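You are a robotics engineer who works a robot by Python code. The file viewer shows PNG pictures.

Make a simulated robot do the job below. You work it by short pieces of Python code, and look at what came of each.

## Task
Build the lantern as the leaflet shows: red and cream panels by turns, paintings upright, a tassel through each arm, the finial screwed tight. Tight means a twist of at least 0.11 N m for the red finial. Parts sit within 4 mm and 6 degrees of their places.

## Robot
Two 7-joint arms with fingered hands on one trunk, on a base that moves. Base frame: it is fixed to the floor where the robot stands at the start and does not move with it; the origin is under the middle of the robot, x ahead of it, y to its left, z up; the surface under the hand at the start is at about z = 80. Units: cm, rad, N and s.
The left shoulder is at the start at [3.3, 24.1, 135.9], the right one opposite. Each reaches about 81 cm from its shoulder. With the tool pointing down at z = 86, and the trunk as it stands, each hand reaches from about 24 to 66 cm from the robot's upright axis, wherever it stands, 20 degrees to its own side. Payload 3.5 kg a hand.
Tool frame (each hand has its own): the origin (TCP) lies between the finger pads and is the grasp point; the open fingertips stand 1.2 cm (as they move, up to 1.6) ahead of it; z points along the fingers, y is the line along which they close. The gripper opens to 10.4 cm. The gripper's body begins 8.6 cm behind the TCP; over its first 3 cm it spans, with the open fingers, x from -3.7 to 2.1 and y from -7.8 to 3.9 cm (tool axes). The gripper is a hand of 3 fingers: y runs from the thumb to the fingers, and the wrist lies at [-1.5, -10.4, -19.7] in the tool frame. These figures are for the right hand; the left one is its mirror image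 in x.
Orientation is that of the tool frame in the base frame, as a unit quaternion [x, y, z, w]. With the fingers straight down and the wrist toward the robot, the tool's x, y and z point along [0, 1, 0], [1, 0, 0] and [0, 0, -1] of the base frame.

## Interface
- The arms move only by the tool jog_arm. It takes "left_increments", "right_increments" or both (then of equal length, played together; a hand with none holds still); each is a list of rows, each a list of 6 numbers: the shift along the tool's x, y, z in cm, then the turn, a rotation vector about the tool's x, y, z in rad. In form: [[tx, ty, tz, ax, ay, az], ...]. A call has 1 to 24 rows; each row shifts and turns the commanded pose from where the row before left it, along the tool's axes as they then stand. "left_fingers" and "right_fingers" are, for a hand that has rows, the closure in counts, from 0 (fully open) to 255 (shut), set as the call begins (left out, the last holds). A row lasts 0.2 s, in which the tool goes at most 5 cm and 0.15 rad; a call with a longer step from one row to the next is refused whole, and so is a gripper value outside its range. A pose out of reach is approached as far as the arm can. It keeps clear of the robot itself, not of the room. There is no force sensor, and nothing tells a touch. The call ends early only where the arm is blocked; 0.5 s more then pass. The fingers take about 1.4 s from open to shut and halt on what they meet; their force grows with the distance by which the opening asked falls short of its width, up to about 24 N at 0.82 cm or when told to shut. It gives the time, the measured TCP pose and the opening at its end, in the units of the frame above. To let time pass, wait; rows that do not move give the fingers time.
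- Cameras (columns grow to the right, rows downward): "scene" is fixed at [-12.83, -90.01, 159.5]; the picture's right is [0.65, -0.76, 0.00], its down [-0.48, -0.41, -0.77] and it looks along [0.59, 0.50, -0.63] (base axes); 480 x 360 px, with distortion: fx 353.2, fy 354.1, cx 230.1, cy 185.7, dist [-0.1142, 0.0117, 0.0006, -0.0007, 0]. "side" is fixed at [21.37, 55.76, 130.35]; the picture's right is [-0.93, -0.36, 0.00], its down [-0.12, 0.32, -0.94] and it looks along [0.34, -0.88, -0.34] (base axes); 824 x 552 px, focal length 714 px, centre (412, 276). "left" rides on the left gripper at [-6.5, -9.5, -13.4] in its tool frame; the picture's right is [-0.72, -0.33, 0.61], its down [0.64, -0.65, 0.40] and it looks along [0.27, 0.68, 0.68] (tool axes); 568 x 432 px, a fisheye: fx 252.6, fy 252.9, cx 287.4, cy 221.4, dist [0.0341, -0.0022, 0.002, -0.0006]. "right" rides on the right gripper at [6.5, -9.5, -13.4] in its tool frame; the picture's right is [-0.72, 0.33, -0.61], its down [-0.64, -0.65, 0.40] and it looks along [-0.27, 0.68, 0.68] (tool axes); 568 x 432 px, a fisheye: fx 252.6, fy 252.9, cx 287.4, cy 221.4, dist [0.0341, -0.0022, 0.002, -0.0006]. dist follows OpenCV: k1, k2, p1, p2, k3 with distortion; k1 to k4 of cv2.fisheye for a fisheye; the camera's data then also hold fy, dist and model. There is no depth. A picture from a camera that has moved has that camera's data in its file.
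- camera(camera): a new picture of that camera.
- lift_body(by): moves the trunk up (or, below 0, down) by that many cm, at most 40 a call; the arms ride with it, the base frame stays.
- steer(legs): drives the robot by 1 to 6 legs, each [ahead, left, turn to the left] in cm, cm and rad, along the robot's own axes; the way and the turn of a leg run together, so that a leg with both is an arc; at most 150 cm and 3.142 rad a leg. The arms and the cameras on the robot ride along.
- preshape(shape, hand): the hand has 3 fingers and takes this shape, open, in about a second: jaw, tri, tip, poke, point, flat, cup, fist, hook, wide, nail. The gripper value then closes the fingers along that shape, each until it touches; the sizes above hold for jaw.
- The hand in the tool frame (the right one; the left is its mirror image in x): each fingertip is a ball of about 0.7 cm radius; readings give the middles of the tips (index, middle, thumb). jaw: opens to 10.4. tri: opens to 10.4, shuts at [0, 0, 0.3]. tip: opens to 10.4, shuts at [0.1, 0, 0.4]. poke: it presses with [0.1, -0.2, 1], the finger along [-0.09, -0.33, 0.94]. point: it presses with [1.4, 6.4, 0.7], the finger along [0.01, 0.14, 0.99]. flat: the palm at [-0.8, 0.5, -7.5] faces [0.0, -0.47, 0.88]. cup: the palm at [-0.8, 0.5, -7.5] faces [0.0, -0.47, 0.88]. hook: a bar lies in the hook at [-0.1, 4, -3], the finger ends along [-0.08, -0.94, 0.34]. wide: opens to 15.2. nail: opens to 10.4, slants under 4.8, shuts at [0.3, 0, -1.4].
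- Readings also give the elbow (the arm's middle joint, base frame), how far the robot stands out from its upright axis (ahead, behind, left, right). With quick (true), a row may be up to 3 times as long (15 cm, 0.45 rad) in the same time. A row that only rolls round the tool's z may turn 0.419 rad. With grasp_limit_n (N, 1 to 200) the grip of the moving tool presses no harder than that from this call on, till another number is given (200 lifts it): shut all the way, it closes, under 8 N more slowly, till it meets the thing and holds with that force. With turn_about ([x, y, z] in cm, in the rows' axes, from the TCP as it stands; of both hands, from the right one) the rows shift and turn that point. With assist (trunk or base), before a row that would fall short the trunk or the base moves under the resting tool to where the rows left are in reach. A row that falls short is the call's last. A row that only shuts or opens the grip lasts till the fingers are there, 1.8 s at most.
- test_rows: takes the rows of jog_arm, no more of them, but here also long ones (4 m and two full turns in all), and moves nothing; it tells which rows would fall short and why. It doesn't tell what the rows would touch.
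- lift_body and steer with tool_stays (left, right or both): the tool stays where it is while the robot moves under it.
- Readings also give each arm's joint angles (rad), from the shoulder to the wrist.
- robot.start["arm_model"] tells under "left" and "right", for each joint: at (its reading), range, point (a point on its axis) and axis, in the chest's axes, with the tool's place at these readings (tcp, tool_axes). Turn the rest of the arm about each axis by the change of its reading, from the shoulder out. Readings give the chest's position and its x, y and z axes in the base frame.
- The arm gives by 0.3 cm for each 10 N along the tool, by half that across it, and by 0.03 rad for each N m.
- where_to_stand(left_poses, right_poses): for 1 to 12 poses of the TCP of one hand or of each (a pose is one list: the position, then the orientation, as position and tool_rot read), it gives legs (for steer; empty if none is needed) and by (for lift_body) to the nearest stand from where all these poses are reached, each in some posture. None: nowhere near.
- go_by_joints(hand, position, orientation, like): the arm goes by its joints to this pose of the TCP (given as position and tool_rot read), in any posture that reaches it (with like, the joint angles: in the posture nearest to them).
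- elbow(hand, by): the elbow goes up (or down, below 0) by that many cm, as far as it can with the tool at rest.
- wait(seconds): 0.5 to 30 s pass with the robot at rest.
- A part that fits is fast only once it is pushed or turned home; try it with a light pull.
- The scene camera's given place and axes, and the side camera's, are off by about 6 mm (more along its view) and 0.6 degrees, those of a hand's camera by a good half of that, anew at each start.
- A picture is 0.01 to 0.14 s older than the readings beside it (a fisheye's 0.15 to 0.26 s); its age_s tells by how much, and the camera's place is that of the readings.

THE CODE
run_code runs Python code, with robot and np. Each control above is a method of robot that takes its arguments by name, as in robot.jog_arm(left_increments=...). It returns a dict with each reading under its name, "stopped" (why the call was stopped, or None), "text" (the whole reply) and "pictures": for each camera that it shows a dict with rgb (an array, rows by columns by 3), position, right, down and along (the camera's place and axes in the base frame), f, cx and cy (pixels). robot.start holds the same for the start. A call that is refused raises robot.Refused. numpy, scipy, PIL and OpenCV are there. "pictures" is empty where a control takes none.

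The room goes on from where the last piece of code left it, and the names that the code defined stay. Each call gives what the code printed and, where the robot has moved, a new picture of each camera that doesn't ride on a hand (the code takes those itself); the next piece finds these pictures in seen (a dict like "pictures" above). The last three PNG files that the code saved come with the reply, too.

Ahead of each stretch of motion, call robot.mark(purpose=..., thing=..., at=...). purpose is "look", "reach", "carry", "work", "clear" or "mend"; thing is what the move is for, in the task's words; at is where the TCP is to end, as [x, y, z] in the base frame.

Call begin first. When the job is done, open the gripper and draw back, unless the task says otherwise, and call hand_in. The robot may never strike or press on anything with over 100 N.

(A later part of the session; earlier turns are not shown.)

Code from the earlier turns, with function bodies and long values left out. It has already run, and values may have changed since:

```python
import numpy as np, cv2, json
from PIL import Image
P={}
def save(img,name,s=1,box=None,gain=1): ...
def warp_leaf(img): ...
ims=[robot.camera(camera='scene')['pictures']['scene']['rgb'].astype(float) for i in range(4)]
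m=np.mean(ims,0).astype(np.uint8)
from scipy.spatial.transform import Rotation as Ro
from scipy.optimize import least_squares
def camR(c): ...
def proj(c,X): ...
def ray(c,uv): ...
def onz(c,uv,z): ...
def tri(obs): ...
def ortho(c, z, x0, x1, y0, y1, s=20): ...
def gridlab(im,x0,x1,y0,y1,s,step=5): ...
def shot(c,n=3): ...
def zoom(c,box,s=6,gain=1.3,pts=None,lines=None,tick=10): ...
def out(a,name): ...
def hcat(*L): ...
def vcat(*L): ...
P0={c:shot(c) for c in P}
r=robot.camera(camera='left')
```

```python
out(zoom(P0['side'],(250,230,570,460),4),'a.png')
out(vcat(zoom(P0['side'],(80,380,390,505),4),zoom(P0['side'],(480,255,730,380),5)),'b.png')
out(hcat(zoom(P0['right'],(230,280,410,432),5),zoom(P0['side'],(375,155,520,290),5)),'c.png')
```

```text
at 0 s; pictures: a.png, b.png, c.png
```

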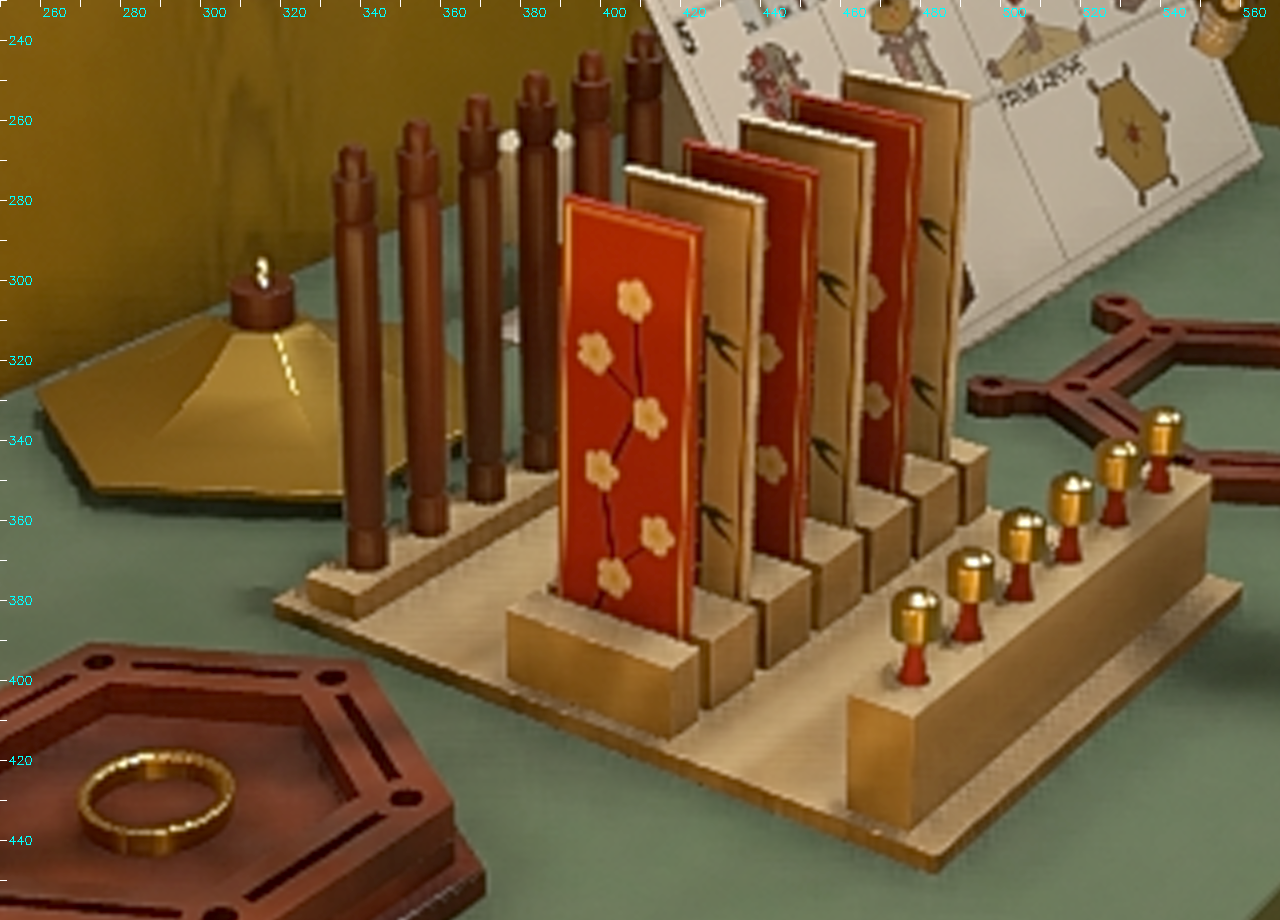

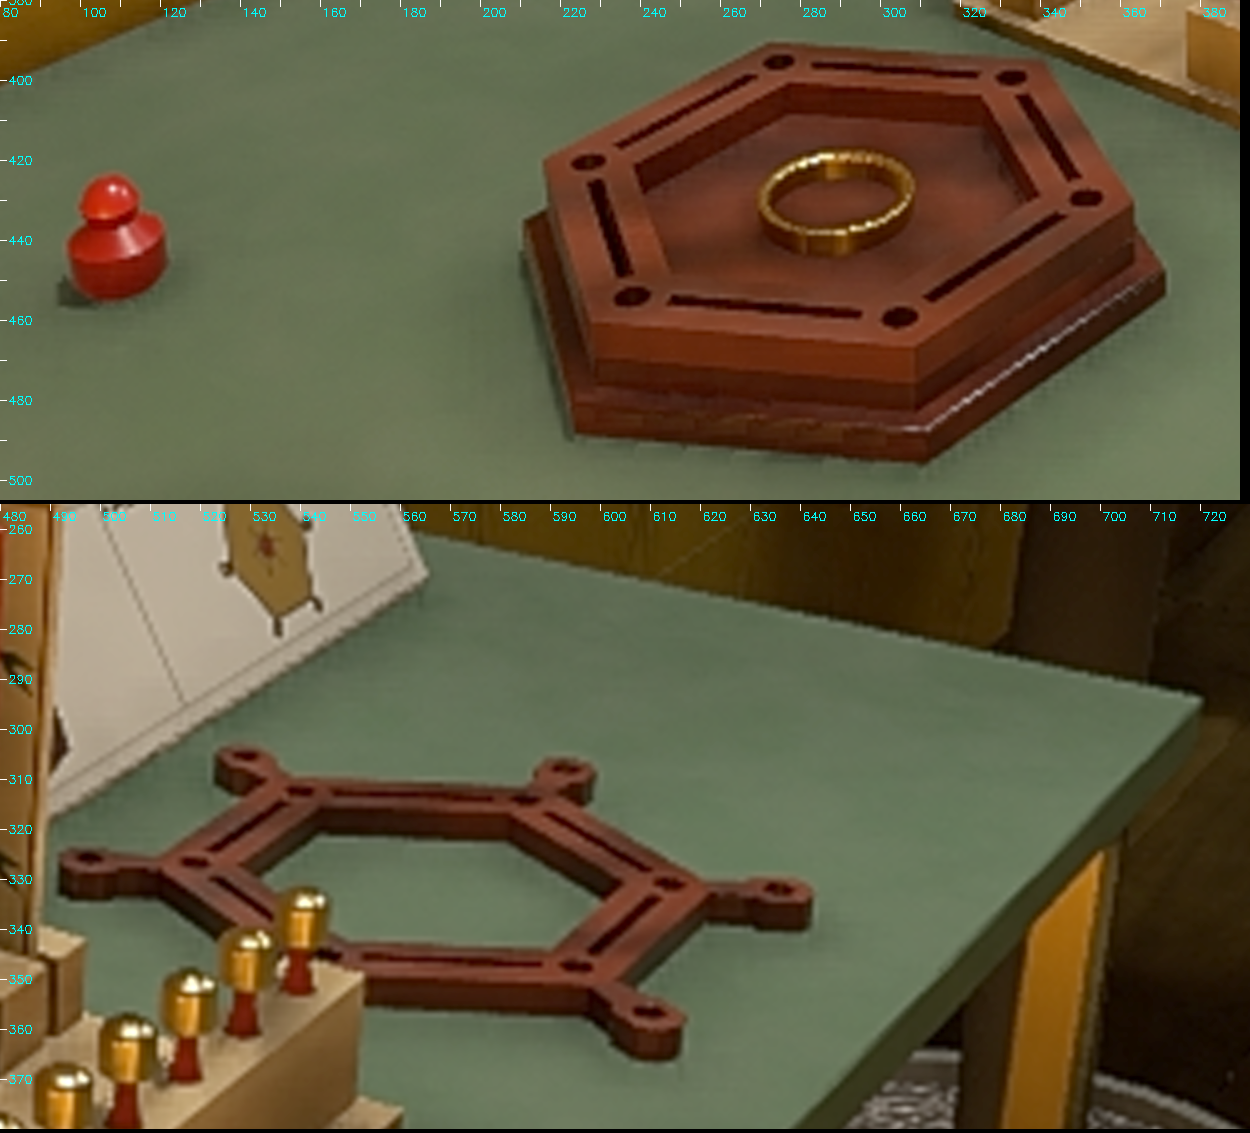

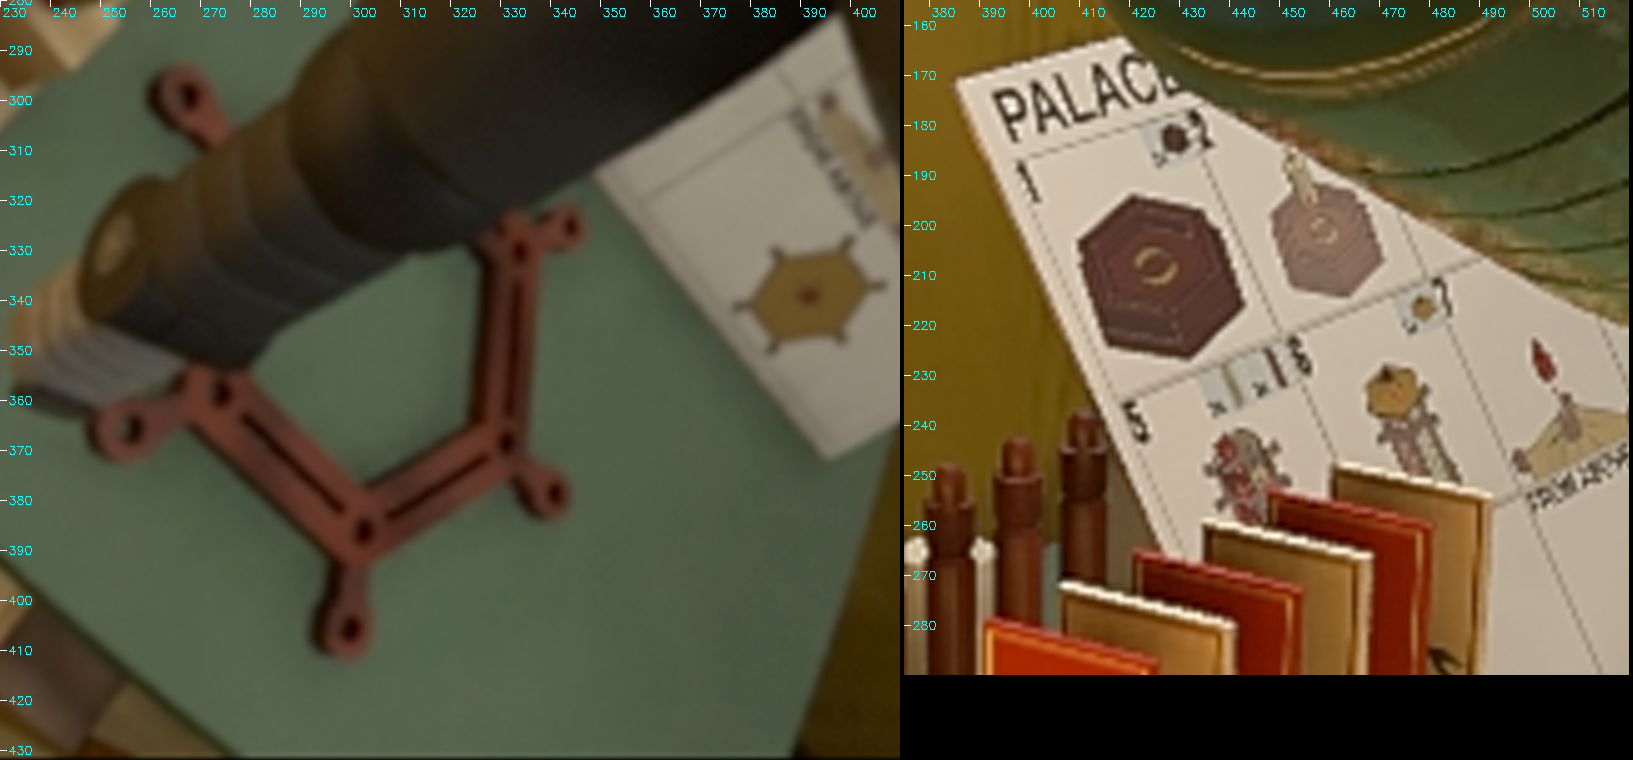

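```python
def zz(o,s,d,dx=0,dy=0): return {k:np.array([o[0]+(v[0]-dx)/s,o[1]+(v[1]-dy)/s]) for k,v in d.items()}
O={}
O['left']=zz((330,70),5,dict(A0=(462,788),A1=(306,861),A2=(271,1029),A3=(402,1143),A4=(579,1072),A5=(606,882),T0=(992,1153),T1=(1073,1107),T2=(1150,1061),
 Q0=(700,474),Q1=(778,429),Q2=(853,384),Q3=(924,342),Q4=(992,300),Q5=(1056,262),N0b=(860,667),N0f=(951,808),N1b=(946,615),N1f=(1043,757),N2b=(1028,568),N2f=(1125,705),N3b=(1102,515),
 fin=(83,779),knob=(719,316),candle=(1002,84),Lback=(922,296),rkFL=(930,1262),rkBL=(646,682),roofA=(559,330),roofB=(570,483)))
O['right']=zz((130,50),5,dict(A0=(380,175),A1=(224,133),A2=(134,211),A3=(226,346),A4=(410,383),A5=(476,293),T0=(223,645),T1=(291,738),T2=(363,836),T3=(438,934),T4=(515,1032),T5=(593,1127),
 Q0=(847,275),Q1=(906,347),Q2=(964,419),Q3=(1022,494),Q4=(1080,571),N0b=(730,320),N0f=(617,347),N1b=(802,402),N1f=(693,440),N2b=(872,490),N2f=(773,540),N3b=(942,578),N3f=(850,635),LBL=(846,1015),fin=(433,55),rkFL=(68,733)))
O['right'].update(zz((230,280),5,dict(G1=(187,95),G2=(130,428),F2=(222,393),F3=(364,530),G3=(351,628),F4=(506,442),G4=(555,494),F5=(520,251),G5=(570,227),LBR=(828,460))))
O['side']=zz((80,380),4,dict(A0=(588,162),A1=(632,296),A2=(900,317),A3=(1086,198),A4=(1012,78),A5=(779,62),fin=(110,202)))
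O['side'].update(zz((480,255),5,dict(F0=(195,862),F1=(326,955),F2=(577,966),F3=(668,883),F4=(525,799),F5=(301,791),G0=(89,859),G2=(647,1013),G3=(778,889),G4=(566,768),G5=(245,756),LBR=(428,573)),0,504))
O['side'].update(zz((250,230),4,dict(T0=(917,616),T1=(971,575),T2=(1022,536),T3=(1071,499),T4=(1118,465),T5=(1163,432),Q0=(352,148),Q1=(417,123),Q2=(478,98),Q3=(535,74),Q4=(591,53),Q5=(643,32),
 N0b=(567,196),N0f=(702,229),N1b=(626,167),N1f=(765,199),N2b=(684,142),N2f=(819,170),N3b=(740,119),N3f=(874,145),N4b=(793,94),N4f=(922,120),N5b=(844,73),N5f=(970,96),knob=(263,285),candle=(536,141),rkFL=(938,855),rkBL=(274,600),roofA=(36,393),roofB=(90,486))))
O['side']['LTL']=np.array([385.2,170.6])
O['scene']=zz((160,120),6,dict(F0=(624,798),F1=(462,807),F2=(389,932),F3=(493,1054),F4=(674,1039),F5=(731,906),G0=(650,747),G1=(418,764),G2=(312,941),G3=(457,1119),G4=(726,1098),G5=(807,901),
 T0=(107,442),T1=(139,478),T2=(171,514),T3=(205,552),T4=(241,592),T5=(278,634),Q0=(462,140),Q1=(500,167),Q2=(538,197),Q3=(578,227),Q4=(619,257),Q5=(661,288),
 N0f=(246,222),N0b=(333,197),N1f=(280,255),N1b=(373,224),N2f=(317,287),N2b=(408,259),N3f=(354,320),N3b=(447,288),N4f=(393,356),N4b=(487,322),N5f=(433,394),N5b=(531,354),LBL=(622,650),fin=(346,86),knob=(758,308),rkFL=(64,526)))
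O['scene']['LTL']=np.array([309.6,141.6]); O['scene']['LBR']=np.array([372.2,327.8])
CAL={k:np.zeros(6) for k in O}
def corr(c,p=None):
    if p is None: p=CAL[c['name']]
    d=dict(c); R=camR(c); d['position']=c['position']+R@p[:3]; R2=R@Ro.from_rotvec(p[3:]).as_matrix()
    d['right'],d['down'],d['along']=R2.T; return d
names=sorted(set(k for c in O for k in O[c]))
free=[n for n in names if n[0] not in 'AFG']
X0={n:tri([(P0[c],O[c][n]) for c in O if n in O[c]])[0] for n in free if sum(n in O[c] for c in O)>1}
free=list(X0)
def hexp(cx,cy,z,R,a): 
    t=a+np.arange(6)*np.pi/3; return np.c_[cx+R*np.cos(t),cy+R*np.sin(t),np.full(6,z)]
cams=list(O)
def unpack(x):
    cal={c:x[6*i:6*i+6] for i,c in enumerate(cams)}; g=x[24:34]
    X={n:x[34+3*i:37+3*i] for i,n in enumerate(free)}
    for L,H in (('A',hexp(g[0],g[1],g[2],g[3],g[4])),('F',hexp(g[5],g[6],g[7],g[3],g[8])),('G',hexp(g[5],g[6],g[7],g[9],g[8]))):
        for i in range(6): X[L+str(i)]=H[i]
    return cal,g,X
def res(x):
    cal,g,X=unpack(x); r=[]
    for c in cams:
        ns=[n for n in O[c] if n in X]
        w=np.array([1/0.3 if n[0] in 'AFG' else 1/0.5 for n in ns])
        r+=list(((proj(corr(P0[c],cal[c]),[X[n] for n in ns])-[O[c][n] for n in ns])*w[:,None]).ravel())
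        k=1 if c in('scene','side') else 0.55
        r+=list(cal[c]/(k*np.array([.5,.5,.8,.008,.008,.008])))
    for L,s in (('T',''),('Q',''),('N','f'),('N','b')):
        z=np.array([X[L+str(i)+s][2] for i in range(6)]); r+=list((z-z.mean())/0.03)
    return np.array(r)
x0=np.r_[np.zeros(24),64,-9.5,83,7.8,.23,35.5,-56,81,.23,11.5,np.concatenate([X0[n] for n in free])]
s=least_squares(res,x0,loss='soft_l1'); cal,g,X=unpack(s.x)
print(s.cost,len(s.fun)-len(x0)); 
for c in cams: print(c,cal[c][:3],np.degrees(cal[c][3:]))
print(np.round(g,3))
TH=np.radians(-17)
def uv_(p): 
    p=np.asarray(p); return np.array([p[0]*np.cos(TH)+p[1]*np.sin(TH),-p[0]*np.sin(TH)+p[1]*np.cos(TH),p[2]])
for n in sorted(X): print(n,X[n],uv_(X[n]),[ (c[:2],np.round(proj(corr(P0[c],cal[c]),X[n])[0]-O[c][n],1).tolist()) for c in cams if n in O[c]])
CAL=cal
```

```text
953.4393808395614 230
left [-0.11  0.06 -0.72] [-0.16 -0.2  -0.1 ]
right [0.12 0.21 0.28] [ 0.14 -0.11  0.16]
side [-0.48  0.35  0.08] [ 0.06  0.19 -0.03]
scene [-0.14 -0.2   0.5 ] [0.6  0.31 0.38]
[ 63.26  -9.53  83.04   7.84   0.24  37.17 -55.83  80.86   0.26  11.43]
A0 [70.89 -7.69 83.04] [70.04 13.37 83.04] [('le', [-30.3, 14.9]), ('ri', [0.7, 0.5]), ('si', [0.3, -0.1])]
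A1 [65.48 -2.01 83.04] [63.21 17.22 83.04] [('le', [-6.1, 33.6]), ('ri', [0.2, 0.3]), ('si', [-0.0, -0.0])]
A2 [57.86 -3.85 83.04] [56.46 13.24 83.04] [('le', [26.5, 22.7]), ('ri', [-0.2, -0.2]), ('si', [-0.3, 0.1])]
A3 [ 55.64 -11.37  83.04] [56.53  5.4  83.04] [('le', [35.6, -14.3]), ('ri', [-0.1, -0.2]), ('si', [-0.1, 0.1])]
A4 [ 61.04 -17.05  83.04] [63.36  1.54 83.04] [('le', [5.5, -37.4]), ('ri', [-0.0, 0.0]), ('si', [-0.1, -0.0])]
A5 [ 68.67 -15.21  83.04] [70.11  5.53 83.04] [('le', [-28.1, -18.4]), ('ri', [-0.4, -0.0]), ('si', [0.2, -0.0])]
F0 [ 44.74 -53.8   80.85] [ 58.52 -38.37  80.85] [('si', [0.0, 0.2]), ('sc', [-0.0, 0.2])]
F1 [ 39.2  -48.26  80.85] [ 51.59 -34.69  80.85] [('si', [0.0, -0.1]), ('sc', [-0.1, 0.6])]
F2 [ 31.62 -50.29  80.85] [ 44.94 -38.84  80.85] [('ri', [-0.2, -0.2]), ('si', [-0.2, 0.0]), ('sc', [0.1, -0.0])]
F3 [ 29.59 -57.86  80.85] [ 45.22 -46.68  80.85] [('ri', [-0.2, -0.2]), ('si', [0.2, 0.2]), ('sc', [-0.1, -0.1])]
F4 [ 35.14 -63.4   80.85] [ 52.14 -50.36  80.85] [('ri', [-0.1, 0.1]), ('si', [-0.0, 0.2]), ('sc', [-0.3, 0.0])]
F5 [ 42.71 -61.37  80.85] [ 58.79 -46.2   80.85] [('ri', [-0.1, 0.2]), ('si', [-0.2, -0.1]), ('sc', [0.0, 0.1])]
G0 [ 48.2  -52.87  80.85] [ 61.56 -36.47  80.85] [('si', [-0.1, -0.2]), ('sc', [-0.0, 0.2])]
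G1 [ 40.12 -44.79  80.85] [ 51.47 -31.11  80.85] [('ri', [0.4, 0.1]), ('sc', [0.1, -0.0])]
G2 [ 29.09 -47.75  80.85] [ 41.78 -37.16  80.85] [('ri', [0.3, 0.2]), ('si', [0.4, -0.2]), ('sc', [-0.2, -0.6])]
G3 [ 26.13 -58.79  80.85] [ 42.18 -48.58  80.85] [('ri', [-0.0, -0.0]), ('si', [0.2, -0.0]), ('sc', [0.1, 0.1])]
G4 [ 34.21 -66.87  80.85] [ 52.27 -53.94  80.85] [('ri', [-0.1, -0.3]), ('si', [-0.1, 0.1]), ('sc', [0.1, -0.1])]
G5 [ 45.25 -63.91  80.85] [ 61.96 -47.89  80.85] [('ri', [0.1, -0.3]), ('si', [0.0, -0.1]), ('sc', [0.1, -0.1])]
LBL [ 53.44 -47.43  80.07] [ 64.98 -29.73  80.07] [('ri', [-0.0, 0.0]), ('sc', [0.0, -0.1])]
LBR [ 42.73 -88.23  80.28] [ 66.66 -71.88  80.28] [('ri', [-0.0, -0.1]), ('si', [0.1, -0.0]), ('sc', [-0.0, 0.1])]
LTL [ 67.99 -51.29 106.28] [ 80.01 -29.17 106.28] [('si', [-0.0, -0.0]), ('sc', [-0.0, 0.1])]
N0b [ 56.1  -25.53  97.59] [61.11 -8.01 97.59] [('le', [-0.1, -0.3]), ('ri', [-0.4, -0.0]), ('si', [0.2, 0.0]), ('sc', [0.2, -0.3])]
N0f [ 50.86 -24.12  97.68] [55.69 -8.19 97.68] [('le', [-0.0, 0.6]), ('ri', [1.0, -0.5]), ('si', [0.0, -0.2]), ('sc', [0.1, 0.8])]
N1b [ 55.32 -28.87  97.6 ] [ 61.35 -11.44  97.6 ] [('le', [-0.5, -0.6]), ('ri', [-0.5, 0.3]), ('si', [0.2, 0.1]), ('sc', [-0.1, 0.1])]
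N1f [ 49.88 -27.4   97.68] [ 55.71 -11.62  97.68] [('le', [-0.1, 0.5]), ('ri', [0.7, -0.1]), ('si', [-0.1, -0.0]), ('sc', [-0.1, 0.6])]
N2b [ 54.37 -32.13  97.59] [ 61.39 -14.83  97.59] [('le', [-0.6, -0.6]), ('ri', [-0.9, 0.2]), ('si', [0.7, -0.1]), ('sc', [0.1, -0.5])]
N2f [ 49.06 -30.68  97.68] [ 55.89 -15.    97.68] [('le', [0.1, 0.0]), ('ri', [0.4, -0.6]), ('si', [0.1, 0.2]), ('sc', [-0.1, 0.6])]
N3b [ 53.55 -35.45  97.59] [ 61.58 -18.24  97.59] [('le', [-0.5, 0.0]), ('ri', [-0.7, 0.4]), ('si', [0.1, -0.7]), ('sc', [0.3, -0.0])]
N3f [ 48.14 -33.84  97.69] [ 55.93 -18.29  97.69] [('ri', [0.1, 0.1]), ('si', [-0.3, 0.1]), ('sc', [-0.3, 0.6])]
N4b [ 52.63 -38.62  97.59] [ 61.62 -21.55  97.59] [('si', [0.0, -0.1]), ('sc', [-0.0, -0.2])]
N4f [ 47.34 -37.12  97.69] [ 56.12 -21.66  97.69] [('si', [-0.1, -0.0]), ('sc', [-0.1, 0.4])]
N5b [ 51.74 -41.91  97.58] [ 61.73 -24.95  97.58] [('si', [-0.1, -0.5]), ('sc', [-0.4, 0.4])]
N5f [ 46.45 -40.38  97.69] [ 56.22 -25.03  97.69] [('si', [-0.1, 0.0]), ('sc', [-0.0, 0.2])]
Q0 [ 64.82 -27.13  97.62] [69.92 -6.99 97.62] [('le', [-0.1, 0.2]), ('ri', [0.4, 0.0]), ('si', [0.1, 0.2]), ('sc', [0.1, -0.3])]
Q1 [ 63.93 -30.44  97.61] [ 70.04 -10.42  97.61] [('le', [0.1, 0.1]), ('ri', [0.4, -0.1]), ('si', [0.0, 0.1]), ('sc', [-0.1, -0.2])]
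Q2 [ 63.06 -33.72  97.62] [ 70.16 -13.81  97.62] [('le', [0.1, 0.3]), ('ri', [0.5, 0.0]), ('si', [-0.1, 0.3]), ('sc', [0.0, -0.5])]
Q3 [ 62.2  -37.    97.61] [ 70.3  -17.19  97.61] [('le', [0.1, 0.1]), ('ri', [0.6, -0.1]), ('si', [0.0, 0.6]), ('sc', [-0.0, -0.6])]
Q4 [ 61.31 -40.31  97.61] [ 70.42 -20.62  97.61] [('le', [0.2, 0.2]), ('ri', [0.6, -0.2]), ('si', [-0.0, 0.3]), ('sc', [0.1, -0.3])]
Q5 [ 60.44 -43.55  97.62] [ 70.53 -23.97  97.62] [('le', [0.1, -0.0]), ('si', [-0.0, 0.4]), ('sc', [0.2, -0.2])]
T0 [ 42.55 -21.14  86.89] [46.87 -7.77 86.89] [('le', [0.1, -0.0]), ('ri', [-0.3, 0.2]), ('si', [-0.3, 0.1]), ('sc', [0.3, 0.1])]
T1 [ 41.69 -24.44  86.89] [ 47.02 -11.18  86.89] [('le', [0.0, 0.0]), ('ri', [-0.2, 0.3]), ('si', [-0.2, 0.0]), ('sc', [0.2, -0.1])]
T2 [ 40.82 -27.74  86.89] [ 47.14 -14.59  86.89] [('le', [0.1, -0.1]), ('ri', [-0.2, 0.0]), ('si', [-0.0, 0.0]), ('sc', [0.2, -0.1])]
T3 [ 39.94 -31.05  86.89] [ 47.27 -18.02  86.89] [('ri', [-0.1, 0.0]), ('si', [0.0, 0.0]), ('sc', [0.2, -0.2])]
T4 [ 39.04 -34.37  86.88] [ 47.38 -21.45  86.88] [('ri', [-0.1, 0.0]), ('si', [0.1, -0.2]), ('sc', [0.1, -0.3])]
T5 [ 38.14 -37.68  86.88] [ 47.49 -24.88  86.88] [('ri', [-0.2, 0.1]), ('si', [-0.0, -0.3]), ('sc', [0.1, -0.5])]
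candle [ 74.42 -64.98  84.55] [ 90.17 -40.38  84.55] [('le', [0.5, 0.1]), ('si', [-0.3, -0.0])]
fin [83.7  -1.15 82.5 ] [80.38 23.37 82.5 ] [('le', [-0.8, -1.3]), ('ri', [-0.7, 0.2]), ('si', [0.1, -0.0]), ('sc', [-0.1, 0.1])]
knob [ 76.08 -40.39  85.96] [ 84.56 -16.38  85.96] [('le', [0.4, 0.1]), ('si', [-0.2, -0.1]), ('sc', [-0.0, 0.1])]
rkBL [ 67.75 -25.34  80.47] [72.2  -4.42 80.47] [('le', [0.2, 0.1]), ('si', [-0.1, -0.0])]
rkFL [ 40.78 -18.3   80.35] [44.35 -5.58 80.35] [('le', [0.0, -0.4]), ('ri', [0.0, -0.3]), ('si', [0.1, 0.1]), ('sc', [-0.5, 0.3])]
roofA [ 85.6  -37.52  80.73] [ 92.83 -10.85  80.73] [('le', [1.0, 0.2]), ('si', [-0.3, -0.1])]
roofB [ 78.43 -30.33  80.88] [83.87 -6.07 80.88] [('le', [-0.6, -0.2]), ('si', [0.3, 0.1])]
at 0 s; pictures: none, as the robot has not moved
```

```python
O['left'].update(zz((330,70),5,dict(A5=(462,788),A0=(306,861),A1=(271,1029),A2=(402,1143),A3=(579,1072),A4=(606,882))))
s=least_squares(res,s.x,loss='soft_l1'); CAL,g,X=unpack(s.x)
print(s.cost,len(s.fun)-len(x0)); 
for c in cams: print(c,CAL[c][:3],np.degrees(CAL[c][3:]))
print(np.round(g,3).tolist())
print(np.polyfit([X['T%d'%i][1] for i in range(6)],[X['T%d'%i][0] for i in range(6)],1))
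TH=np.radians(-14.9)
for n in sorted(X): print(n,X[n],uv_(X[n]))
C0={c:corr(P0[c]) for c in cams}
for c,p in (('side',(720,294)),('scene',(234.2,124.2)),('left',(315.5,201.5)),('left',(360.5,411)),('right',(32.5,72)),('right',(232,53)),('scene',(457.5,286))):
    print(c,uv_(onz(C0[c],p,80)[0]))
print('Lback',uv_(onz(C0['left'],O['left']['Lback'],80.2)[0]))
print(robot.start['text'])
print(robot.start['left_tool_rot'],robot.start['left_position'])
```

```text
54.288748269150936 230
left [-0.12  0.07 -0.48] [-0.22  0.07 -0.14]
right [0.11 0.23 0.27] [ 0.14 -0.06  0.12]
side [-0.38  0.31  0.1 ] [ 0.06  0.15 -0.05]
scene [-0.12 -0.23  0.45] [0.58 0.3  0.32]
[63.239, -9.567, 83.057, 7.861, 0.241, 37.171, -55.863, 80.88, 0.263, 11.427]
[ 0.27 48.18]
A0 [70.87 -7.69 83.06] [70.47 10.79 83.06]
A1 [65.43 -2.02 83.06] [63.75 14.88 83.06]
A2 [57.8  -3.89 83.06] [56.85 11.1  83.06]
A3 [ 55.61 -11.44  83.06] [56.68  3.24 83.06]
A4 [ 61.05 -17.12  83.06] [63.4  -0.84 83.06]
A5 [ 68.68 -15.24  83.06] [70.29  2.93 83.06]
F0 [ 44.76 -53.82  80.88] [ 57.1  -40.5   80.88]
F1 [ 39.2  -48.27  80.88] [ 50.29 -36.57  80.88]
F2 [ 31.61 -50.31  80.88] [ 43.48 -40.49  80.88]
F3 [ 29.58 -57.9   80.88] [ 43.47 -48.35  80.88]
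F4 [ 35.14 -63.46  80.88] [ 50.28 -52.29  80.88]
F5 [ 42.73 -61.42  80.88] [ 57.09 -48.36  80.88]
G0 [ 48.21 -52.89  80.88] [ 60.19 -38.72  80.88]
G1 [ 40.12 -44.82  80.88] [ 50.29 -33.    80.88]
G2 [ 29.08 -47.79  80.88] [ 40.39 -38.7   80.88]
G3 [ 26.14 -58.83  80.88] [ 40.38 -50.13  80.88]
G4 [ 34.22 -66.9   80.88] [ 50.28 -55.85  80.88]
G5 [ 45.26 -63.94  80.88] [ 60.18 -50.15  80.88]
LBL [ 53.43 -47.45  80.11] [ 63.84 -32.12  80.11]
LBR [ 42.76 -88.26  80.31] [ 64.02 -74.3   80.31]
LTL [ 67.98 -51.27 106.3 ] [ 78.88 -32.07 106.3 ]
N0b [ 56.06 -25.53  97.61] [ 60.75 -10.26  97.61]
N0f [ 50.84 -24.12  97.7 ] [ 55.33 -10.24  97.7 ]
N1b [ 55.29 -28.88  97.62] [ 60.86 -13.69  97.62]
N1f [ 49.86 -27.4   97.71] [ 55.23 -13.66  97.71]
N2b [ 54.34 -32.14  97.61] [ 60.78 -17.08  97.61]
N2f [ 49.04 -30.68  97.7 ] [ 55.28 -17.04  97.7 ]
N3b [ 53.53 -35.44  97.61] [ 60.84 -20.49  97.61]
N3f [ 48.12 -33.86  97.71] [ 55.2  -20.35  97.71]
N4b [ 52.61 -38.63  97.61] [ 60.78 -23.8   97.61]
N4f [ 47.32 -37.14  97.71] [ 55.28 -23.72  97.71]
N5b [ 51.72 -41.91  97.61] [ 60.76 -27.2   97.61]
N5f [ 46.43 -40.39  97.71] [ 55.26 -27.09  97.71]
Q0 [ 64.77 -27.12  97.63] [69.56 -9.55 97.63]
Q1 [ 63.89 -30.43  97.63] [ 69.56 -12.98  97.63]
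Q2 [ 63.02 -33.71  97.63] [ 69.57 -16.37  97.63]
Q3 [ 62.17 -36.98  97.63] [ 69.58 -19.75  97.63]
Q4 [ 61.28 -40.29  97.63] [ 69.58 -23.18  97.63]
Q5 [ 60.41 -43.52  97.63] [ 69.57 -26.52  97.63]
T0 [ 42.53 -21.18  86.92] [46.54 -9.53 86.92]
T1 [ 41.67 -24.47  86.92] [ 46.56 -12.93  86.92]
T2 [ 40.79 -27.77  86.91] [ 46.56 -16.34  86.91]
T3 [ 39.92 -31.08  86.91] [ 46.56 -19.77  86.91]
T4 [ 39.02 -34.39  86.91] [ 46.55 -23.2   86.91]
T5 [ 38.13 -37.71  86.91] [ 46.54 -26.63  86.91]
candle [ 74.37 -64.92  84.59] [ 88.56 -43.62  84.59]
fin [83.66 -1.16 82.51] [81.14 20.39 82.51]
knob [ 76.02 -40.37  85.97] [ 83.85 -19.47  85.97]
rkBL [ 67.71 -25.37  80.47] [71.96 -7.11 80.47]
rkFL [ 40.75 -18.35  80.37] [44.1  -7.25 80.37]
roofA [ 85.51 -37.43  80.79] [ 92.25 -14.19  80.79]
roofB [ 78.35 -30.26  80.93] [83.5  -9.1  80.93]
side [ 34.09 -79.13  80.  ]
scene [94.78 27.35 80.  ]
left [95.47 28.05 80.  ]
left [36.27 28.69 80.  ]
right [36.3  28.86 80.  ]
right [95.89 27.84 80.  ]
scene [ 93.87 -81.21  80.  ]
Lback [ 82.87 -32.03  80.2 ]
clock: 0.0
left_position: [54.57, -1.92, 122.6]
left_tool_rot: [0.707, 0.707, 0.001, 0.0]
left_gripper_width: 10.36
left_shape: jaw
left_fingertips: [[-0.52, 5.86, 0.34], [1.11, 5.88, 0.39], [0.07, -5.89, 0.19]]
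left_joint angles: [1.147, -0.18, -0.648, 1.412, 0.15, -1.883, 0.703]
left_elbow: [30.96, 16.93, 124.96]
right_position: [30.62, -33.93, 103.51]
right_tool_rot: [0.706, 0.708, 0.0, 0.001]
right_gripper_width: 10.34
right_shape: jaw
right_fingertips: [[0.52, 5.78, 0.32], [-1.05, 5.9, 0.4], [0.01, -5.97, 0.22]]
right_joint angles: [-0.504, 0.808, 0.293, 2.498, 0.581, -1.286, 0.497]
right_elbow: [-4.88, -46.04, 117.18]
trunk travel left (down, up): [-45.4, 30.0]
robot x, y, heading: [0.19, 0.02, 0.001]
stands out: [62.1, 24.0, 30.2, 54.1]
chest position: [1.28, -0.03, 136.02]
chest axes: [[0.9993, 0.0, -0.0373], [0.0, 1.0, 0.0], [0.0373, 0.0, 0.9993]]
[0.707, 0.707, 0.001, 0.0] [54.57, -1.92, 122.6]
at 0 s; pictures: none, as the robot has not moved
```

```python
RT=Ro.from_rotvec([0,0,TH]).as_matrix()      # table frame -> base frame
def B(p): return np.asarray(p,float)@RT.T
def T(p): return np.asarray(p,float)@RT
Rdown=np.array([[0,1,0],[1,0,0],[0,0,-1.]]).T
def Rt(yaw,pitch=0,roll=0):
    """tool rotation in base frame; yaw (deg): direction of tool y in table frame; pitch>0: fingers tilt toward tool y; roll about tool y"""
    return RT@Ro.from_euler('z',yaw,degrees=True).as_matrix()@Rdown@Ro.from_euler('x',-pitch,degrees=True).as_matrix()@Ro.from_euler('y',roll,degrees=True).as_matrix()
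def pose7(p,R): return list(map(float,p))+list(map(float,Ro.from_matrix(R).as_quat()))
AM=robot.start['arm_model']
def fk(h,q,full=False):
    m=AM[h]; R=np.eye(3); t=np.zeros(3); pts=[]; axs=[]
    for i in range(7):
        p=np.array(m['point'][i]); a=np.array(m['axis'][i]); a=a/np.linalg.norm(a)
        pts.append(R@p+t); axs.append(R@a)
        Ri=Ro.from_rotvec(a*(q[i]-m['at'][i])).as_matrix()
        t=t+R@(p-Ri@p); R=R@Ri
    o=(R@np.array(m['tcp'])+t, R@np.array(m['tool_axes']).T)
    return o+(np.array(pts),np.array(axs)) if full else o
for h in ('left','right'):
    p,R,pts,ax=fk(h,AM[h]['at'],True); print(h,np.linalg.norm(pts[3]-pts[1]),np.linalg.norm(pts[5]-pts[3]),(pts[5]-p)@R,(pts[6]-p)@R,ax[6]@R)
    p,R,pts,ax=fk(h,np.zeros(7),True); print(pts,ax,p,R)
print(Rt(0,20)[:,2])
for h in ('left','right'):
  for yaw,pit in ((0,0),(-45,20),(-80,0),(-70,20)):
    r=robot.where_to_stand(**{h+'_poses':[pose7(B([88.6,-43.6,83.3]),Rt(yaw,pit))]}); print(h,yaw,pit,r['text'])
for nm,pp in (('base',[63.6,7,86]),('far post',[70.5,10.8,97]),('roof',[83.9,-19.5,85.3]),('fin',[81,20.4,81.5])):
    r=robot.where_to_stand(right_poses=[pose7(B(pp),Rt(0,0))]); print(nm,r['text'])
```

```text
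left 30.295692763163547 27.981719032253896 [  1.51 -10.45 -19.73] [  1.51  -7.13 -15.34] [ 0.  -0.6 -0.8]
[[  2.    17.35   0.  ]
 [  2.    24.05   0.  ]
 [  1.99  24.05  -9.05]
 [  4.87  24.06 -30.16]
 [  2.    24.06 -39.07]
 [  2.    24.06 -57.99]
 [  2.01  24.06 -63.49]] [[ 0. -1.  0.]
 [ 1.  0. -0.]
 [-0. -0.  1.]
 [-0. -1. -0.]
 [-0. -0.  1.]
 [-0. -1. -0.]
 [-0. -0.  1.]] [ -1.52  22.55 -80.04] [[ 0.   0.8 -0.6]
 [ 1.  -0.   0. ]
 [ 0.  -0.6 -0.8]]
right 30.294717361282643 27.986525329165108 [ -1.5  -10.43 -19.72] [ -1.51  -7.13 -15.34] [0.  0.6 0.8]
[[  2.   -17.35   0.  ]
 [  2.   -24.05   0.  ]
 [  2.   -24.05  -9.05]
 [  4.88 -24.05 -30.16]
 [  2.01 -24.05 -39.06]
 [  2.   -24.05 -58.  ]
 [  2.01 -24.06 -63.49]] [[ 0. -1.  0.]
 [-1.  0. -0.]
 [ 0. -0. -1.]
 [-0. -1.  0.]
 [ 0. -0. -1.]
 [-0. -1.  0.]
 [ 0.  0. -1.]] [ -1.53 -22.55 -80.03] [[-0.   0.8 -0.6]
 [ 1.   0.  -0. ]
 [ 0.  -0.6 -0.8]]
[ 0.33 -0.09 -0.94]
left 0 0 legs: [[0.0, -30.0, 0.0], [0.0, 0.0, -1.047]]
by: -40.0
left -45 20 legs: [[0.0, -22.5, 0.0], [0.0, 0.0, -1.047]]
by: -40.0
left -80 0 legs: [[7.5, -15.0, 0.0], [0.0, 0.0, -1.571]]
by: -40.0
left -70 20 legs: [[7.5, -15.0, 0.0], [0.0, 0.0, -1.571]]
by: -40.0
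right 0 0 legs: [[7.5, -15.0, 0.0], [0.0, 0.0, 0.262]]
by: -30.0
right -45 20 legs: [[7.5, -7.5, 0.0], [0.0, 0.0, 0.262]]
by: -30.0
right -80 0 legs: [[7.5, -15.0, 0.0], [0.0, 0.0, 0.524]]
by: -30.0
right -70 20 legs: [[7.5, -15.0, 0.0], [0.0, 0.0, 0.524]]
by: -30.0
base legs: [[7.5, 7.5, 0.0]]
by: -10.0
far post legs: [[7.5, 7.5, 0.0]]
by: -20.0
roof legs: [[7.5, 0.0, 0.0]]
by: -40.0
fin legs: [[7.5, 7.5, 0.0], [0.0, 0.0, 0.262]]
by: -40.0
at 0 s; pictures: scene, side
```

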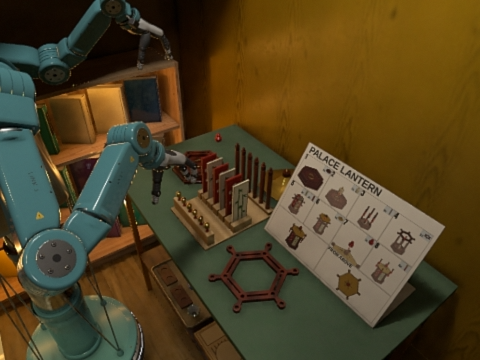

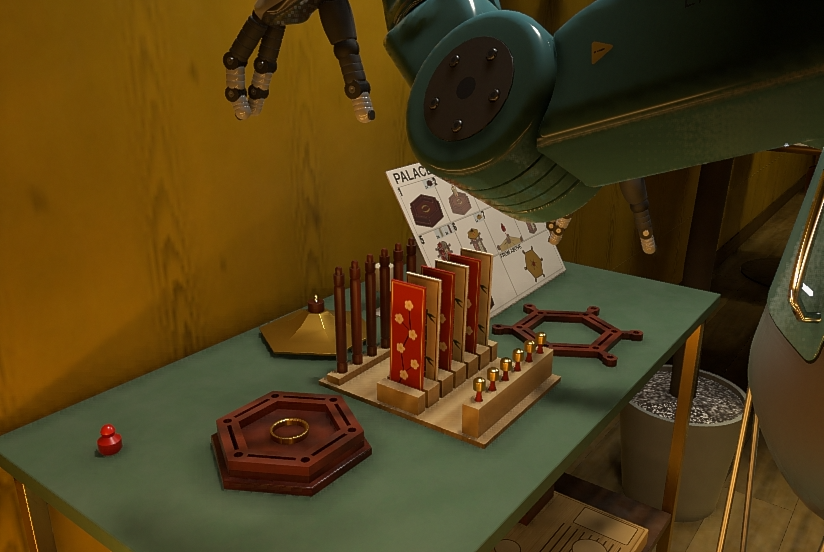

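```python
import time
t0=time.time()
Rb=Rdown
for z in (70,83,97,110):
    o=[]
    for x in (62,66,70,74,78,82,86,90,95):
        r=robot.where_to_stand(right_poses=[pose7([x,-22.5,z],Rb)]); o.append((x,r['text'].replace('\n',' ')))
        if 'legs: []' not in r['text']: break
    print(z,o)
print(time.time()-t0)
print(robot.test_rows(right_increments=[[11,42,10,0,0,0]])['text'])
print(robot.test_rows(right_increments=[[11,50,10,0,0,0]])['text'])
```

```text
70 [(62, 'legs: [] by: -30.0'), (66, 'legs: [] by: -30.0'), (70, 'legs: [] by: -40.0'), (74, 'legs: [[7.5, 0.0, 0.0]] by: -30.0')]
83 [(62, 'legs: [] by: -20.0'), (66, 'legs: [] by: -30.0'), (70, 'legs: [[7.5, 0.0, 0.0]] by: -20.0')]
97 [(62, 'legs: [[7.5, 0.0, 0.0]] by: 0.0')]
110 [(62, 'legs: [] by: -10.0'), (66, 'legs: [[7.5, 0.0, 0.0]] by: 0.0')]
4.239826917648315
right hand would fall short: row 1 (row 1: the arm is stretched; short by 5.2 cm and 0.0 rad; the last pose is in reach with the trunk moved by -10.0 cm; with assist the robot looks for a place from which the rows are in reach)
right fingertips at the last pose, as now bent (base frame): [[78.5, -22.2, 93.3], [78.6, -23.9, 93.2], [66.8, -22.8, 93.4]]
right hand would fall short: row 1 (row 1: the arm is stretched; short by 13.0 cm and 0.0 rad; the last pose is in reach with the trunk moved by -35.0 cm; with assist the robot looks for a place from which the rows are in reach)
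right fingertips at the last pose, as now bent (base frame): [[86.5, -22.2, 93.3], [86.6, -23.9, 93.2], [74.8, -22.8, 93.4]]
at 0 s; pictures: scene, side
```

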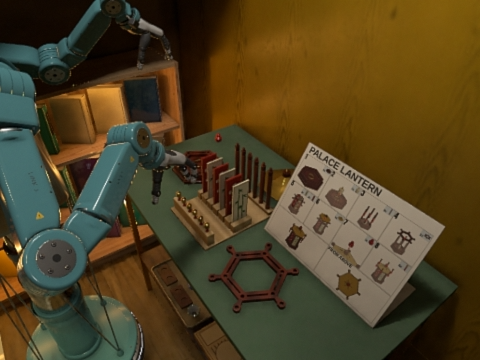

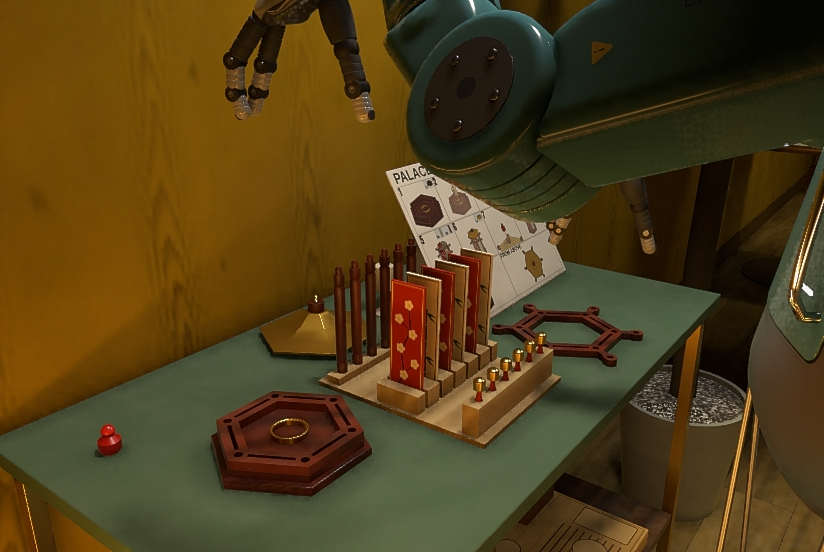

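```python
import re
for z in (75,83,93,103):
    o=[]
    for x in (66,68,70,72,74,76,78,80,82,84,86,88):
        t=robot.test_rows(right_increments=[[11.4,x-30.62,103.5-z,0,0,0]])['text']
        m=re.search(r'trunk moved by ([-\d.]+)',t)
        o.append((x,m.group(1) if m else ('ok' if 'fall short' not in t else 'no')))
        if o[-1][1]=='no': print(t.split('\n')[0]); break
    print(z,o)
```

```text
75 [(66, '-20.0'), (68, '-20.0'), (70, '-25.0'), (72, '-30.0'), (74, '-30.0'), (76, '-35.0'), (78, '-35.0'), (80, '-40.0'), (82, '-45.0'), (84, '-40.0'), (86, '-45.0'), (88, '-30.0')]
83 [(66, '-15.0'), (68, '-20.0'), (70, '-20.0'), (72, '-25.0'), (74, '-30.0'), (76, '-30.0'), (78, '-35.0'), (80, '-40.0'), (82, '-35.0'), (84, '-40.0'), (86, '-45.0'), (88, '-15.0')]
93 [(66, 'ok'), (68, '-10.0'), (70, '-15.0'), (72, '-20.0'), (74, '-25.0'), (76, '-20.0'), (78, '-25.0'), (80, '-30.0'), (82, '-40.0'), (84, '-30.0'), (86, '-15.0'), (88, '-15.0')]
right hand would fall short: row 1 (row 1: the arm is stretched; short by 13.9 cm and 0.0 rad; no clear posture reaches the last pose from here; it does with the base 20.0 cm ahead and 0.0 to the left; with assist the robot looks for a place from which the rows are in reach)
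103 [(66, 'ok'), (68, 'ok'), (70, 'ok'), (72, '-5.0'), (74, '-15.0'), (76, '-20.0'), (78, '-30.0'), (80, '-15.0'), (82, '-30.0'), (84, 'no')]
at 0 s; pictures: scene, side
```

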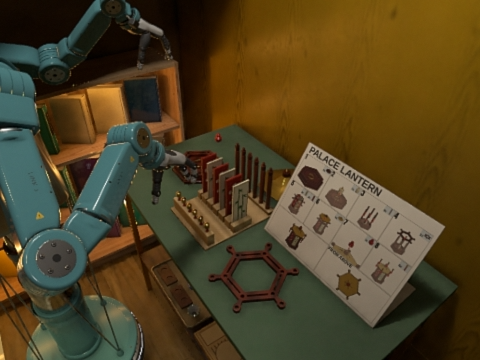

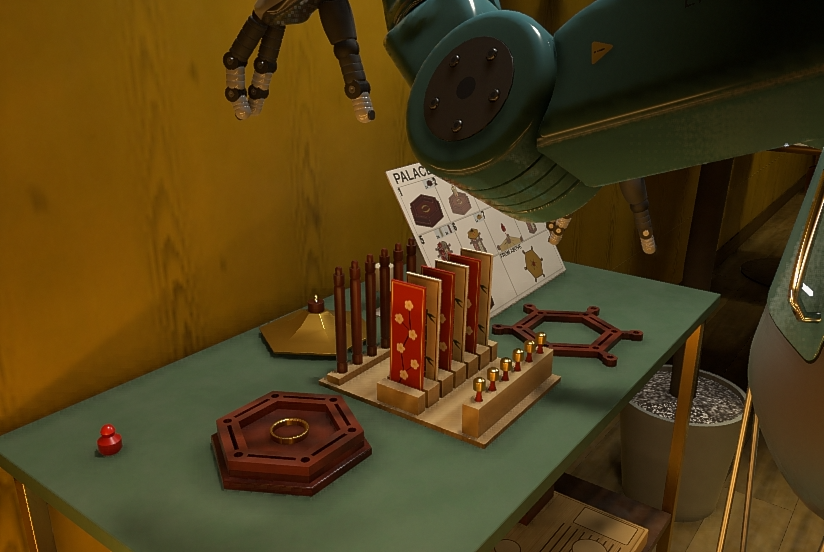

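```python
def plane_img(c,o,e1,e2,w,h,s):
    a,b=np.meshgrid((np.arange(int(w*s))+.5)/s,(np.arange(int(h*s))+.5)/s)
    Xp=o+a.reshape(-1,1)*e1+b.reshape(-1,1)*e2
    uv=proj(c,Xp).reshape(*a.shape,2).astype(np.float32)
    return cv2.remap(c['rgb'],uv[...,0],uv[...,1],cv2.INTER_CUBIC)
def hp(im):
    g=cv2.cvtColor(im,cv2.COLOR_RGB2GRAY).astype(np.float32); return (cv2.GaussianBlur(g,(0,0),1.2)-cv2.GaussianBlur(g,(0,0),5))[8:-8,8:-8]
for u in np.arange(95,108,1.):
    ims=[hp(plane_img(C0[c],B([u,15,118]),B([0,-1,0]),np.array([0,0,-1.]),45,28,4)) for c in ('left','side','scene')]
    print(u,np.round([np.corrcoef(ims[0].ravel(),ims[k].ravel())[0,1] for k in (1,2)],2))
def chest(st):
    return np.array(st['chest position']),np.array(st['chest axes']).T
st=robot.start; cp,cR=chest(st)
L=[]
for h in ('left','right'):
    p,R,pts,ax=fk(h,st[h+'_joint angles'],True); W=np.vstack([pts[[1,3,5,6]],p])@cR.T+cp; L.append(W)
def circ3(c,r,n,k=40):
    n=np.array(n,float); n/=np.linalg.norm(n); a=np.cross(n,[0.3,0.5,0.8]); a/=np.linalg.norm(a); b=np.cross(n,a); t=np.linspace(0,2*np.pi,k+1)[:,None]
    return c+r*(np.cos(t)*a+np.sin(t)*b)
def ov(c):
    l=[]
    for W in L:
        l.append(proj(c,W))
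        for p in W[1:4]: l.append(proj(c,circ3(p,5,p-c['position'])))
    return l
out(zoom(C0['scene'],(0,0,260,360),4,1.6,lines=ov(C0['scene'])),'a.png')
out(zoom(C0['side'],(200,0,824,552),2,1.6,lines=ov(C0['side'])),'b.png')
```

```text
95.0 [ 0.04 -0.  ]
96.0 [0.22 0.01]
97.0 [0.34 0.1 ]
98.0 [0.16 0.  ]
99.0 [ 0.04 -0.01]
100.0 [-0.03 -0.01]
101.0 [-0.15  0.01]
102.0 [-0.23  0.01]
103.0 [-0.19  0.01]
104.0 [-0.09 -0.02]
105.0 [-0.04 -0.06]
106.0 [-0.03 -0.06]
107.0 [-0.01 -0.01]
at 0 s; pictures: a.png, b.png
```

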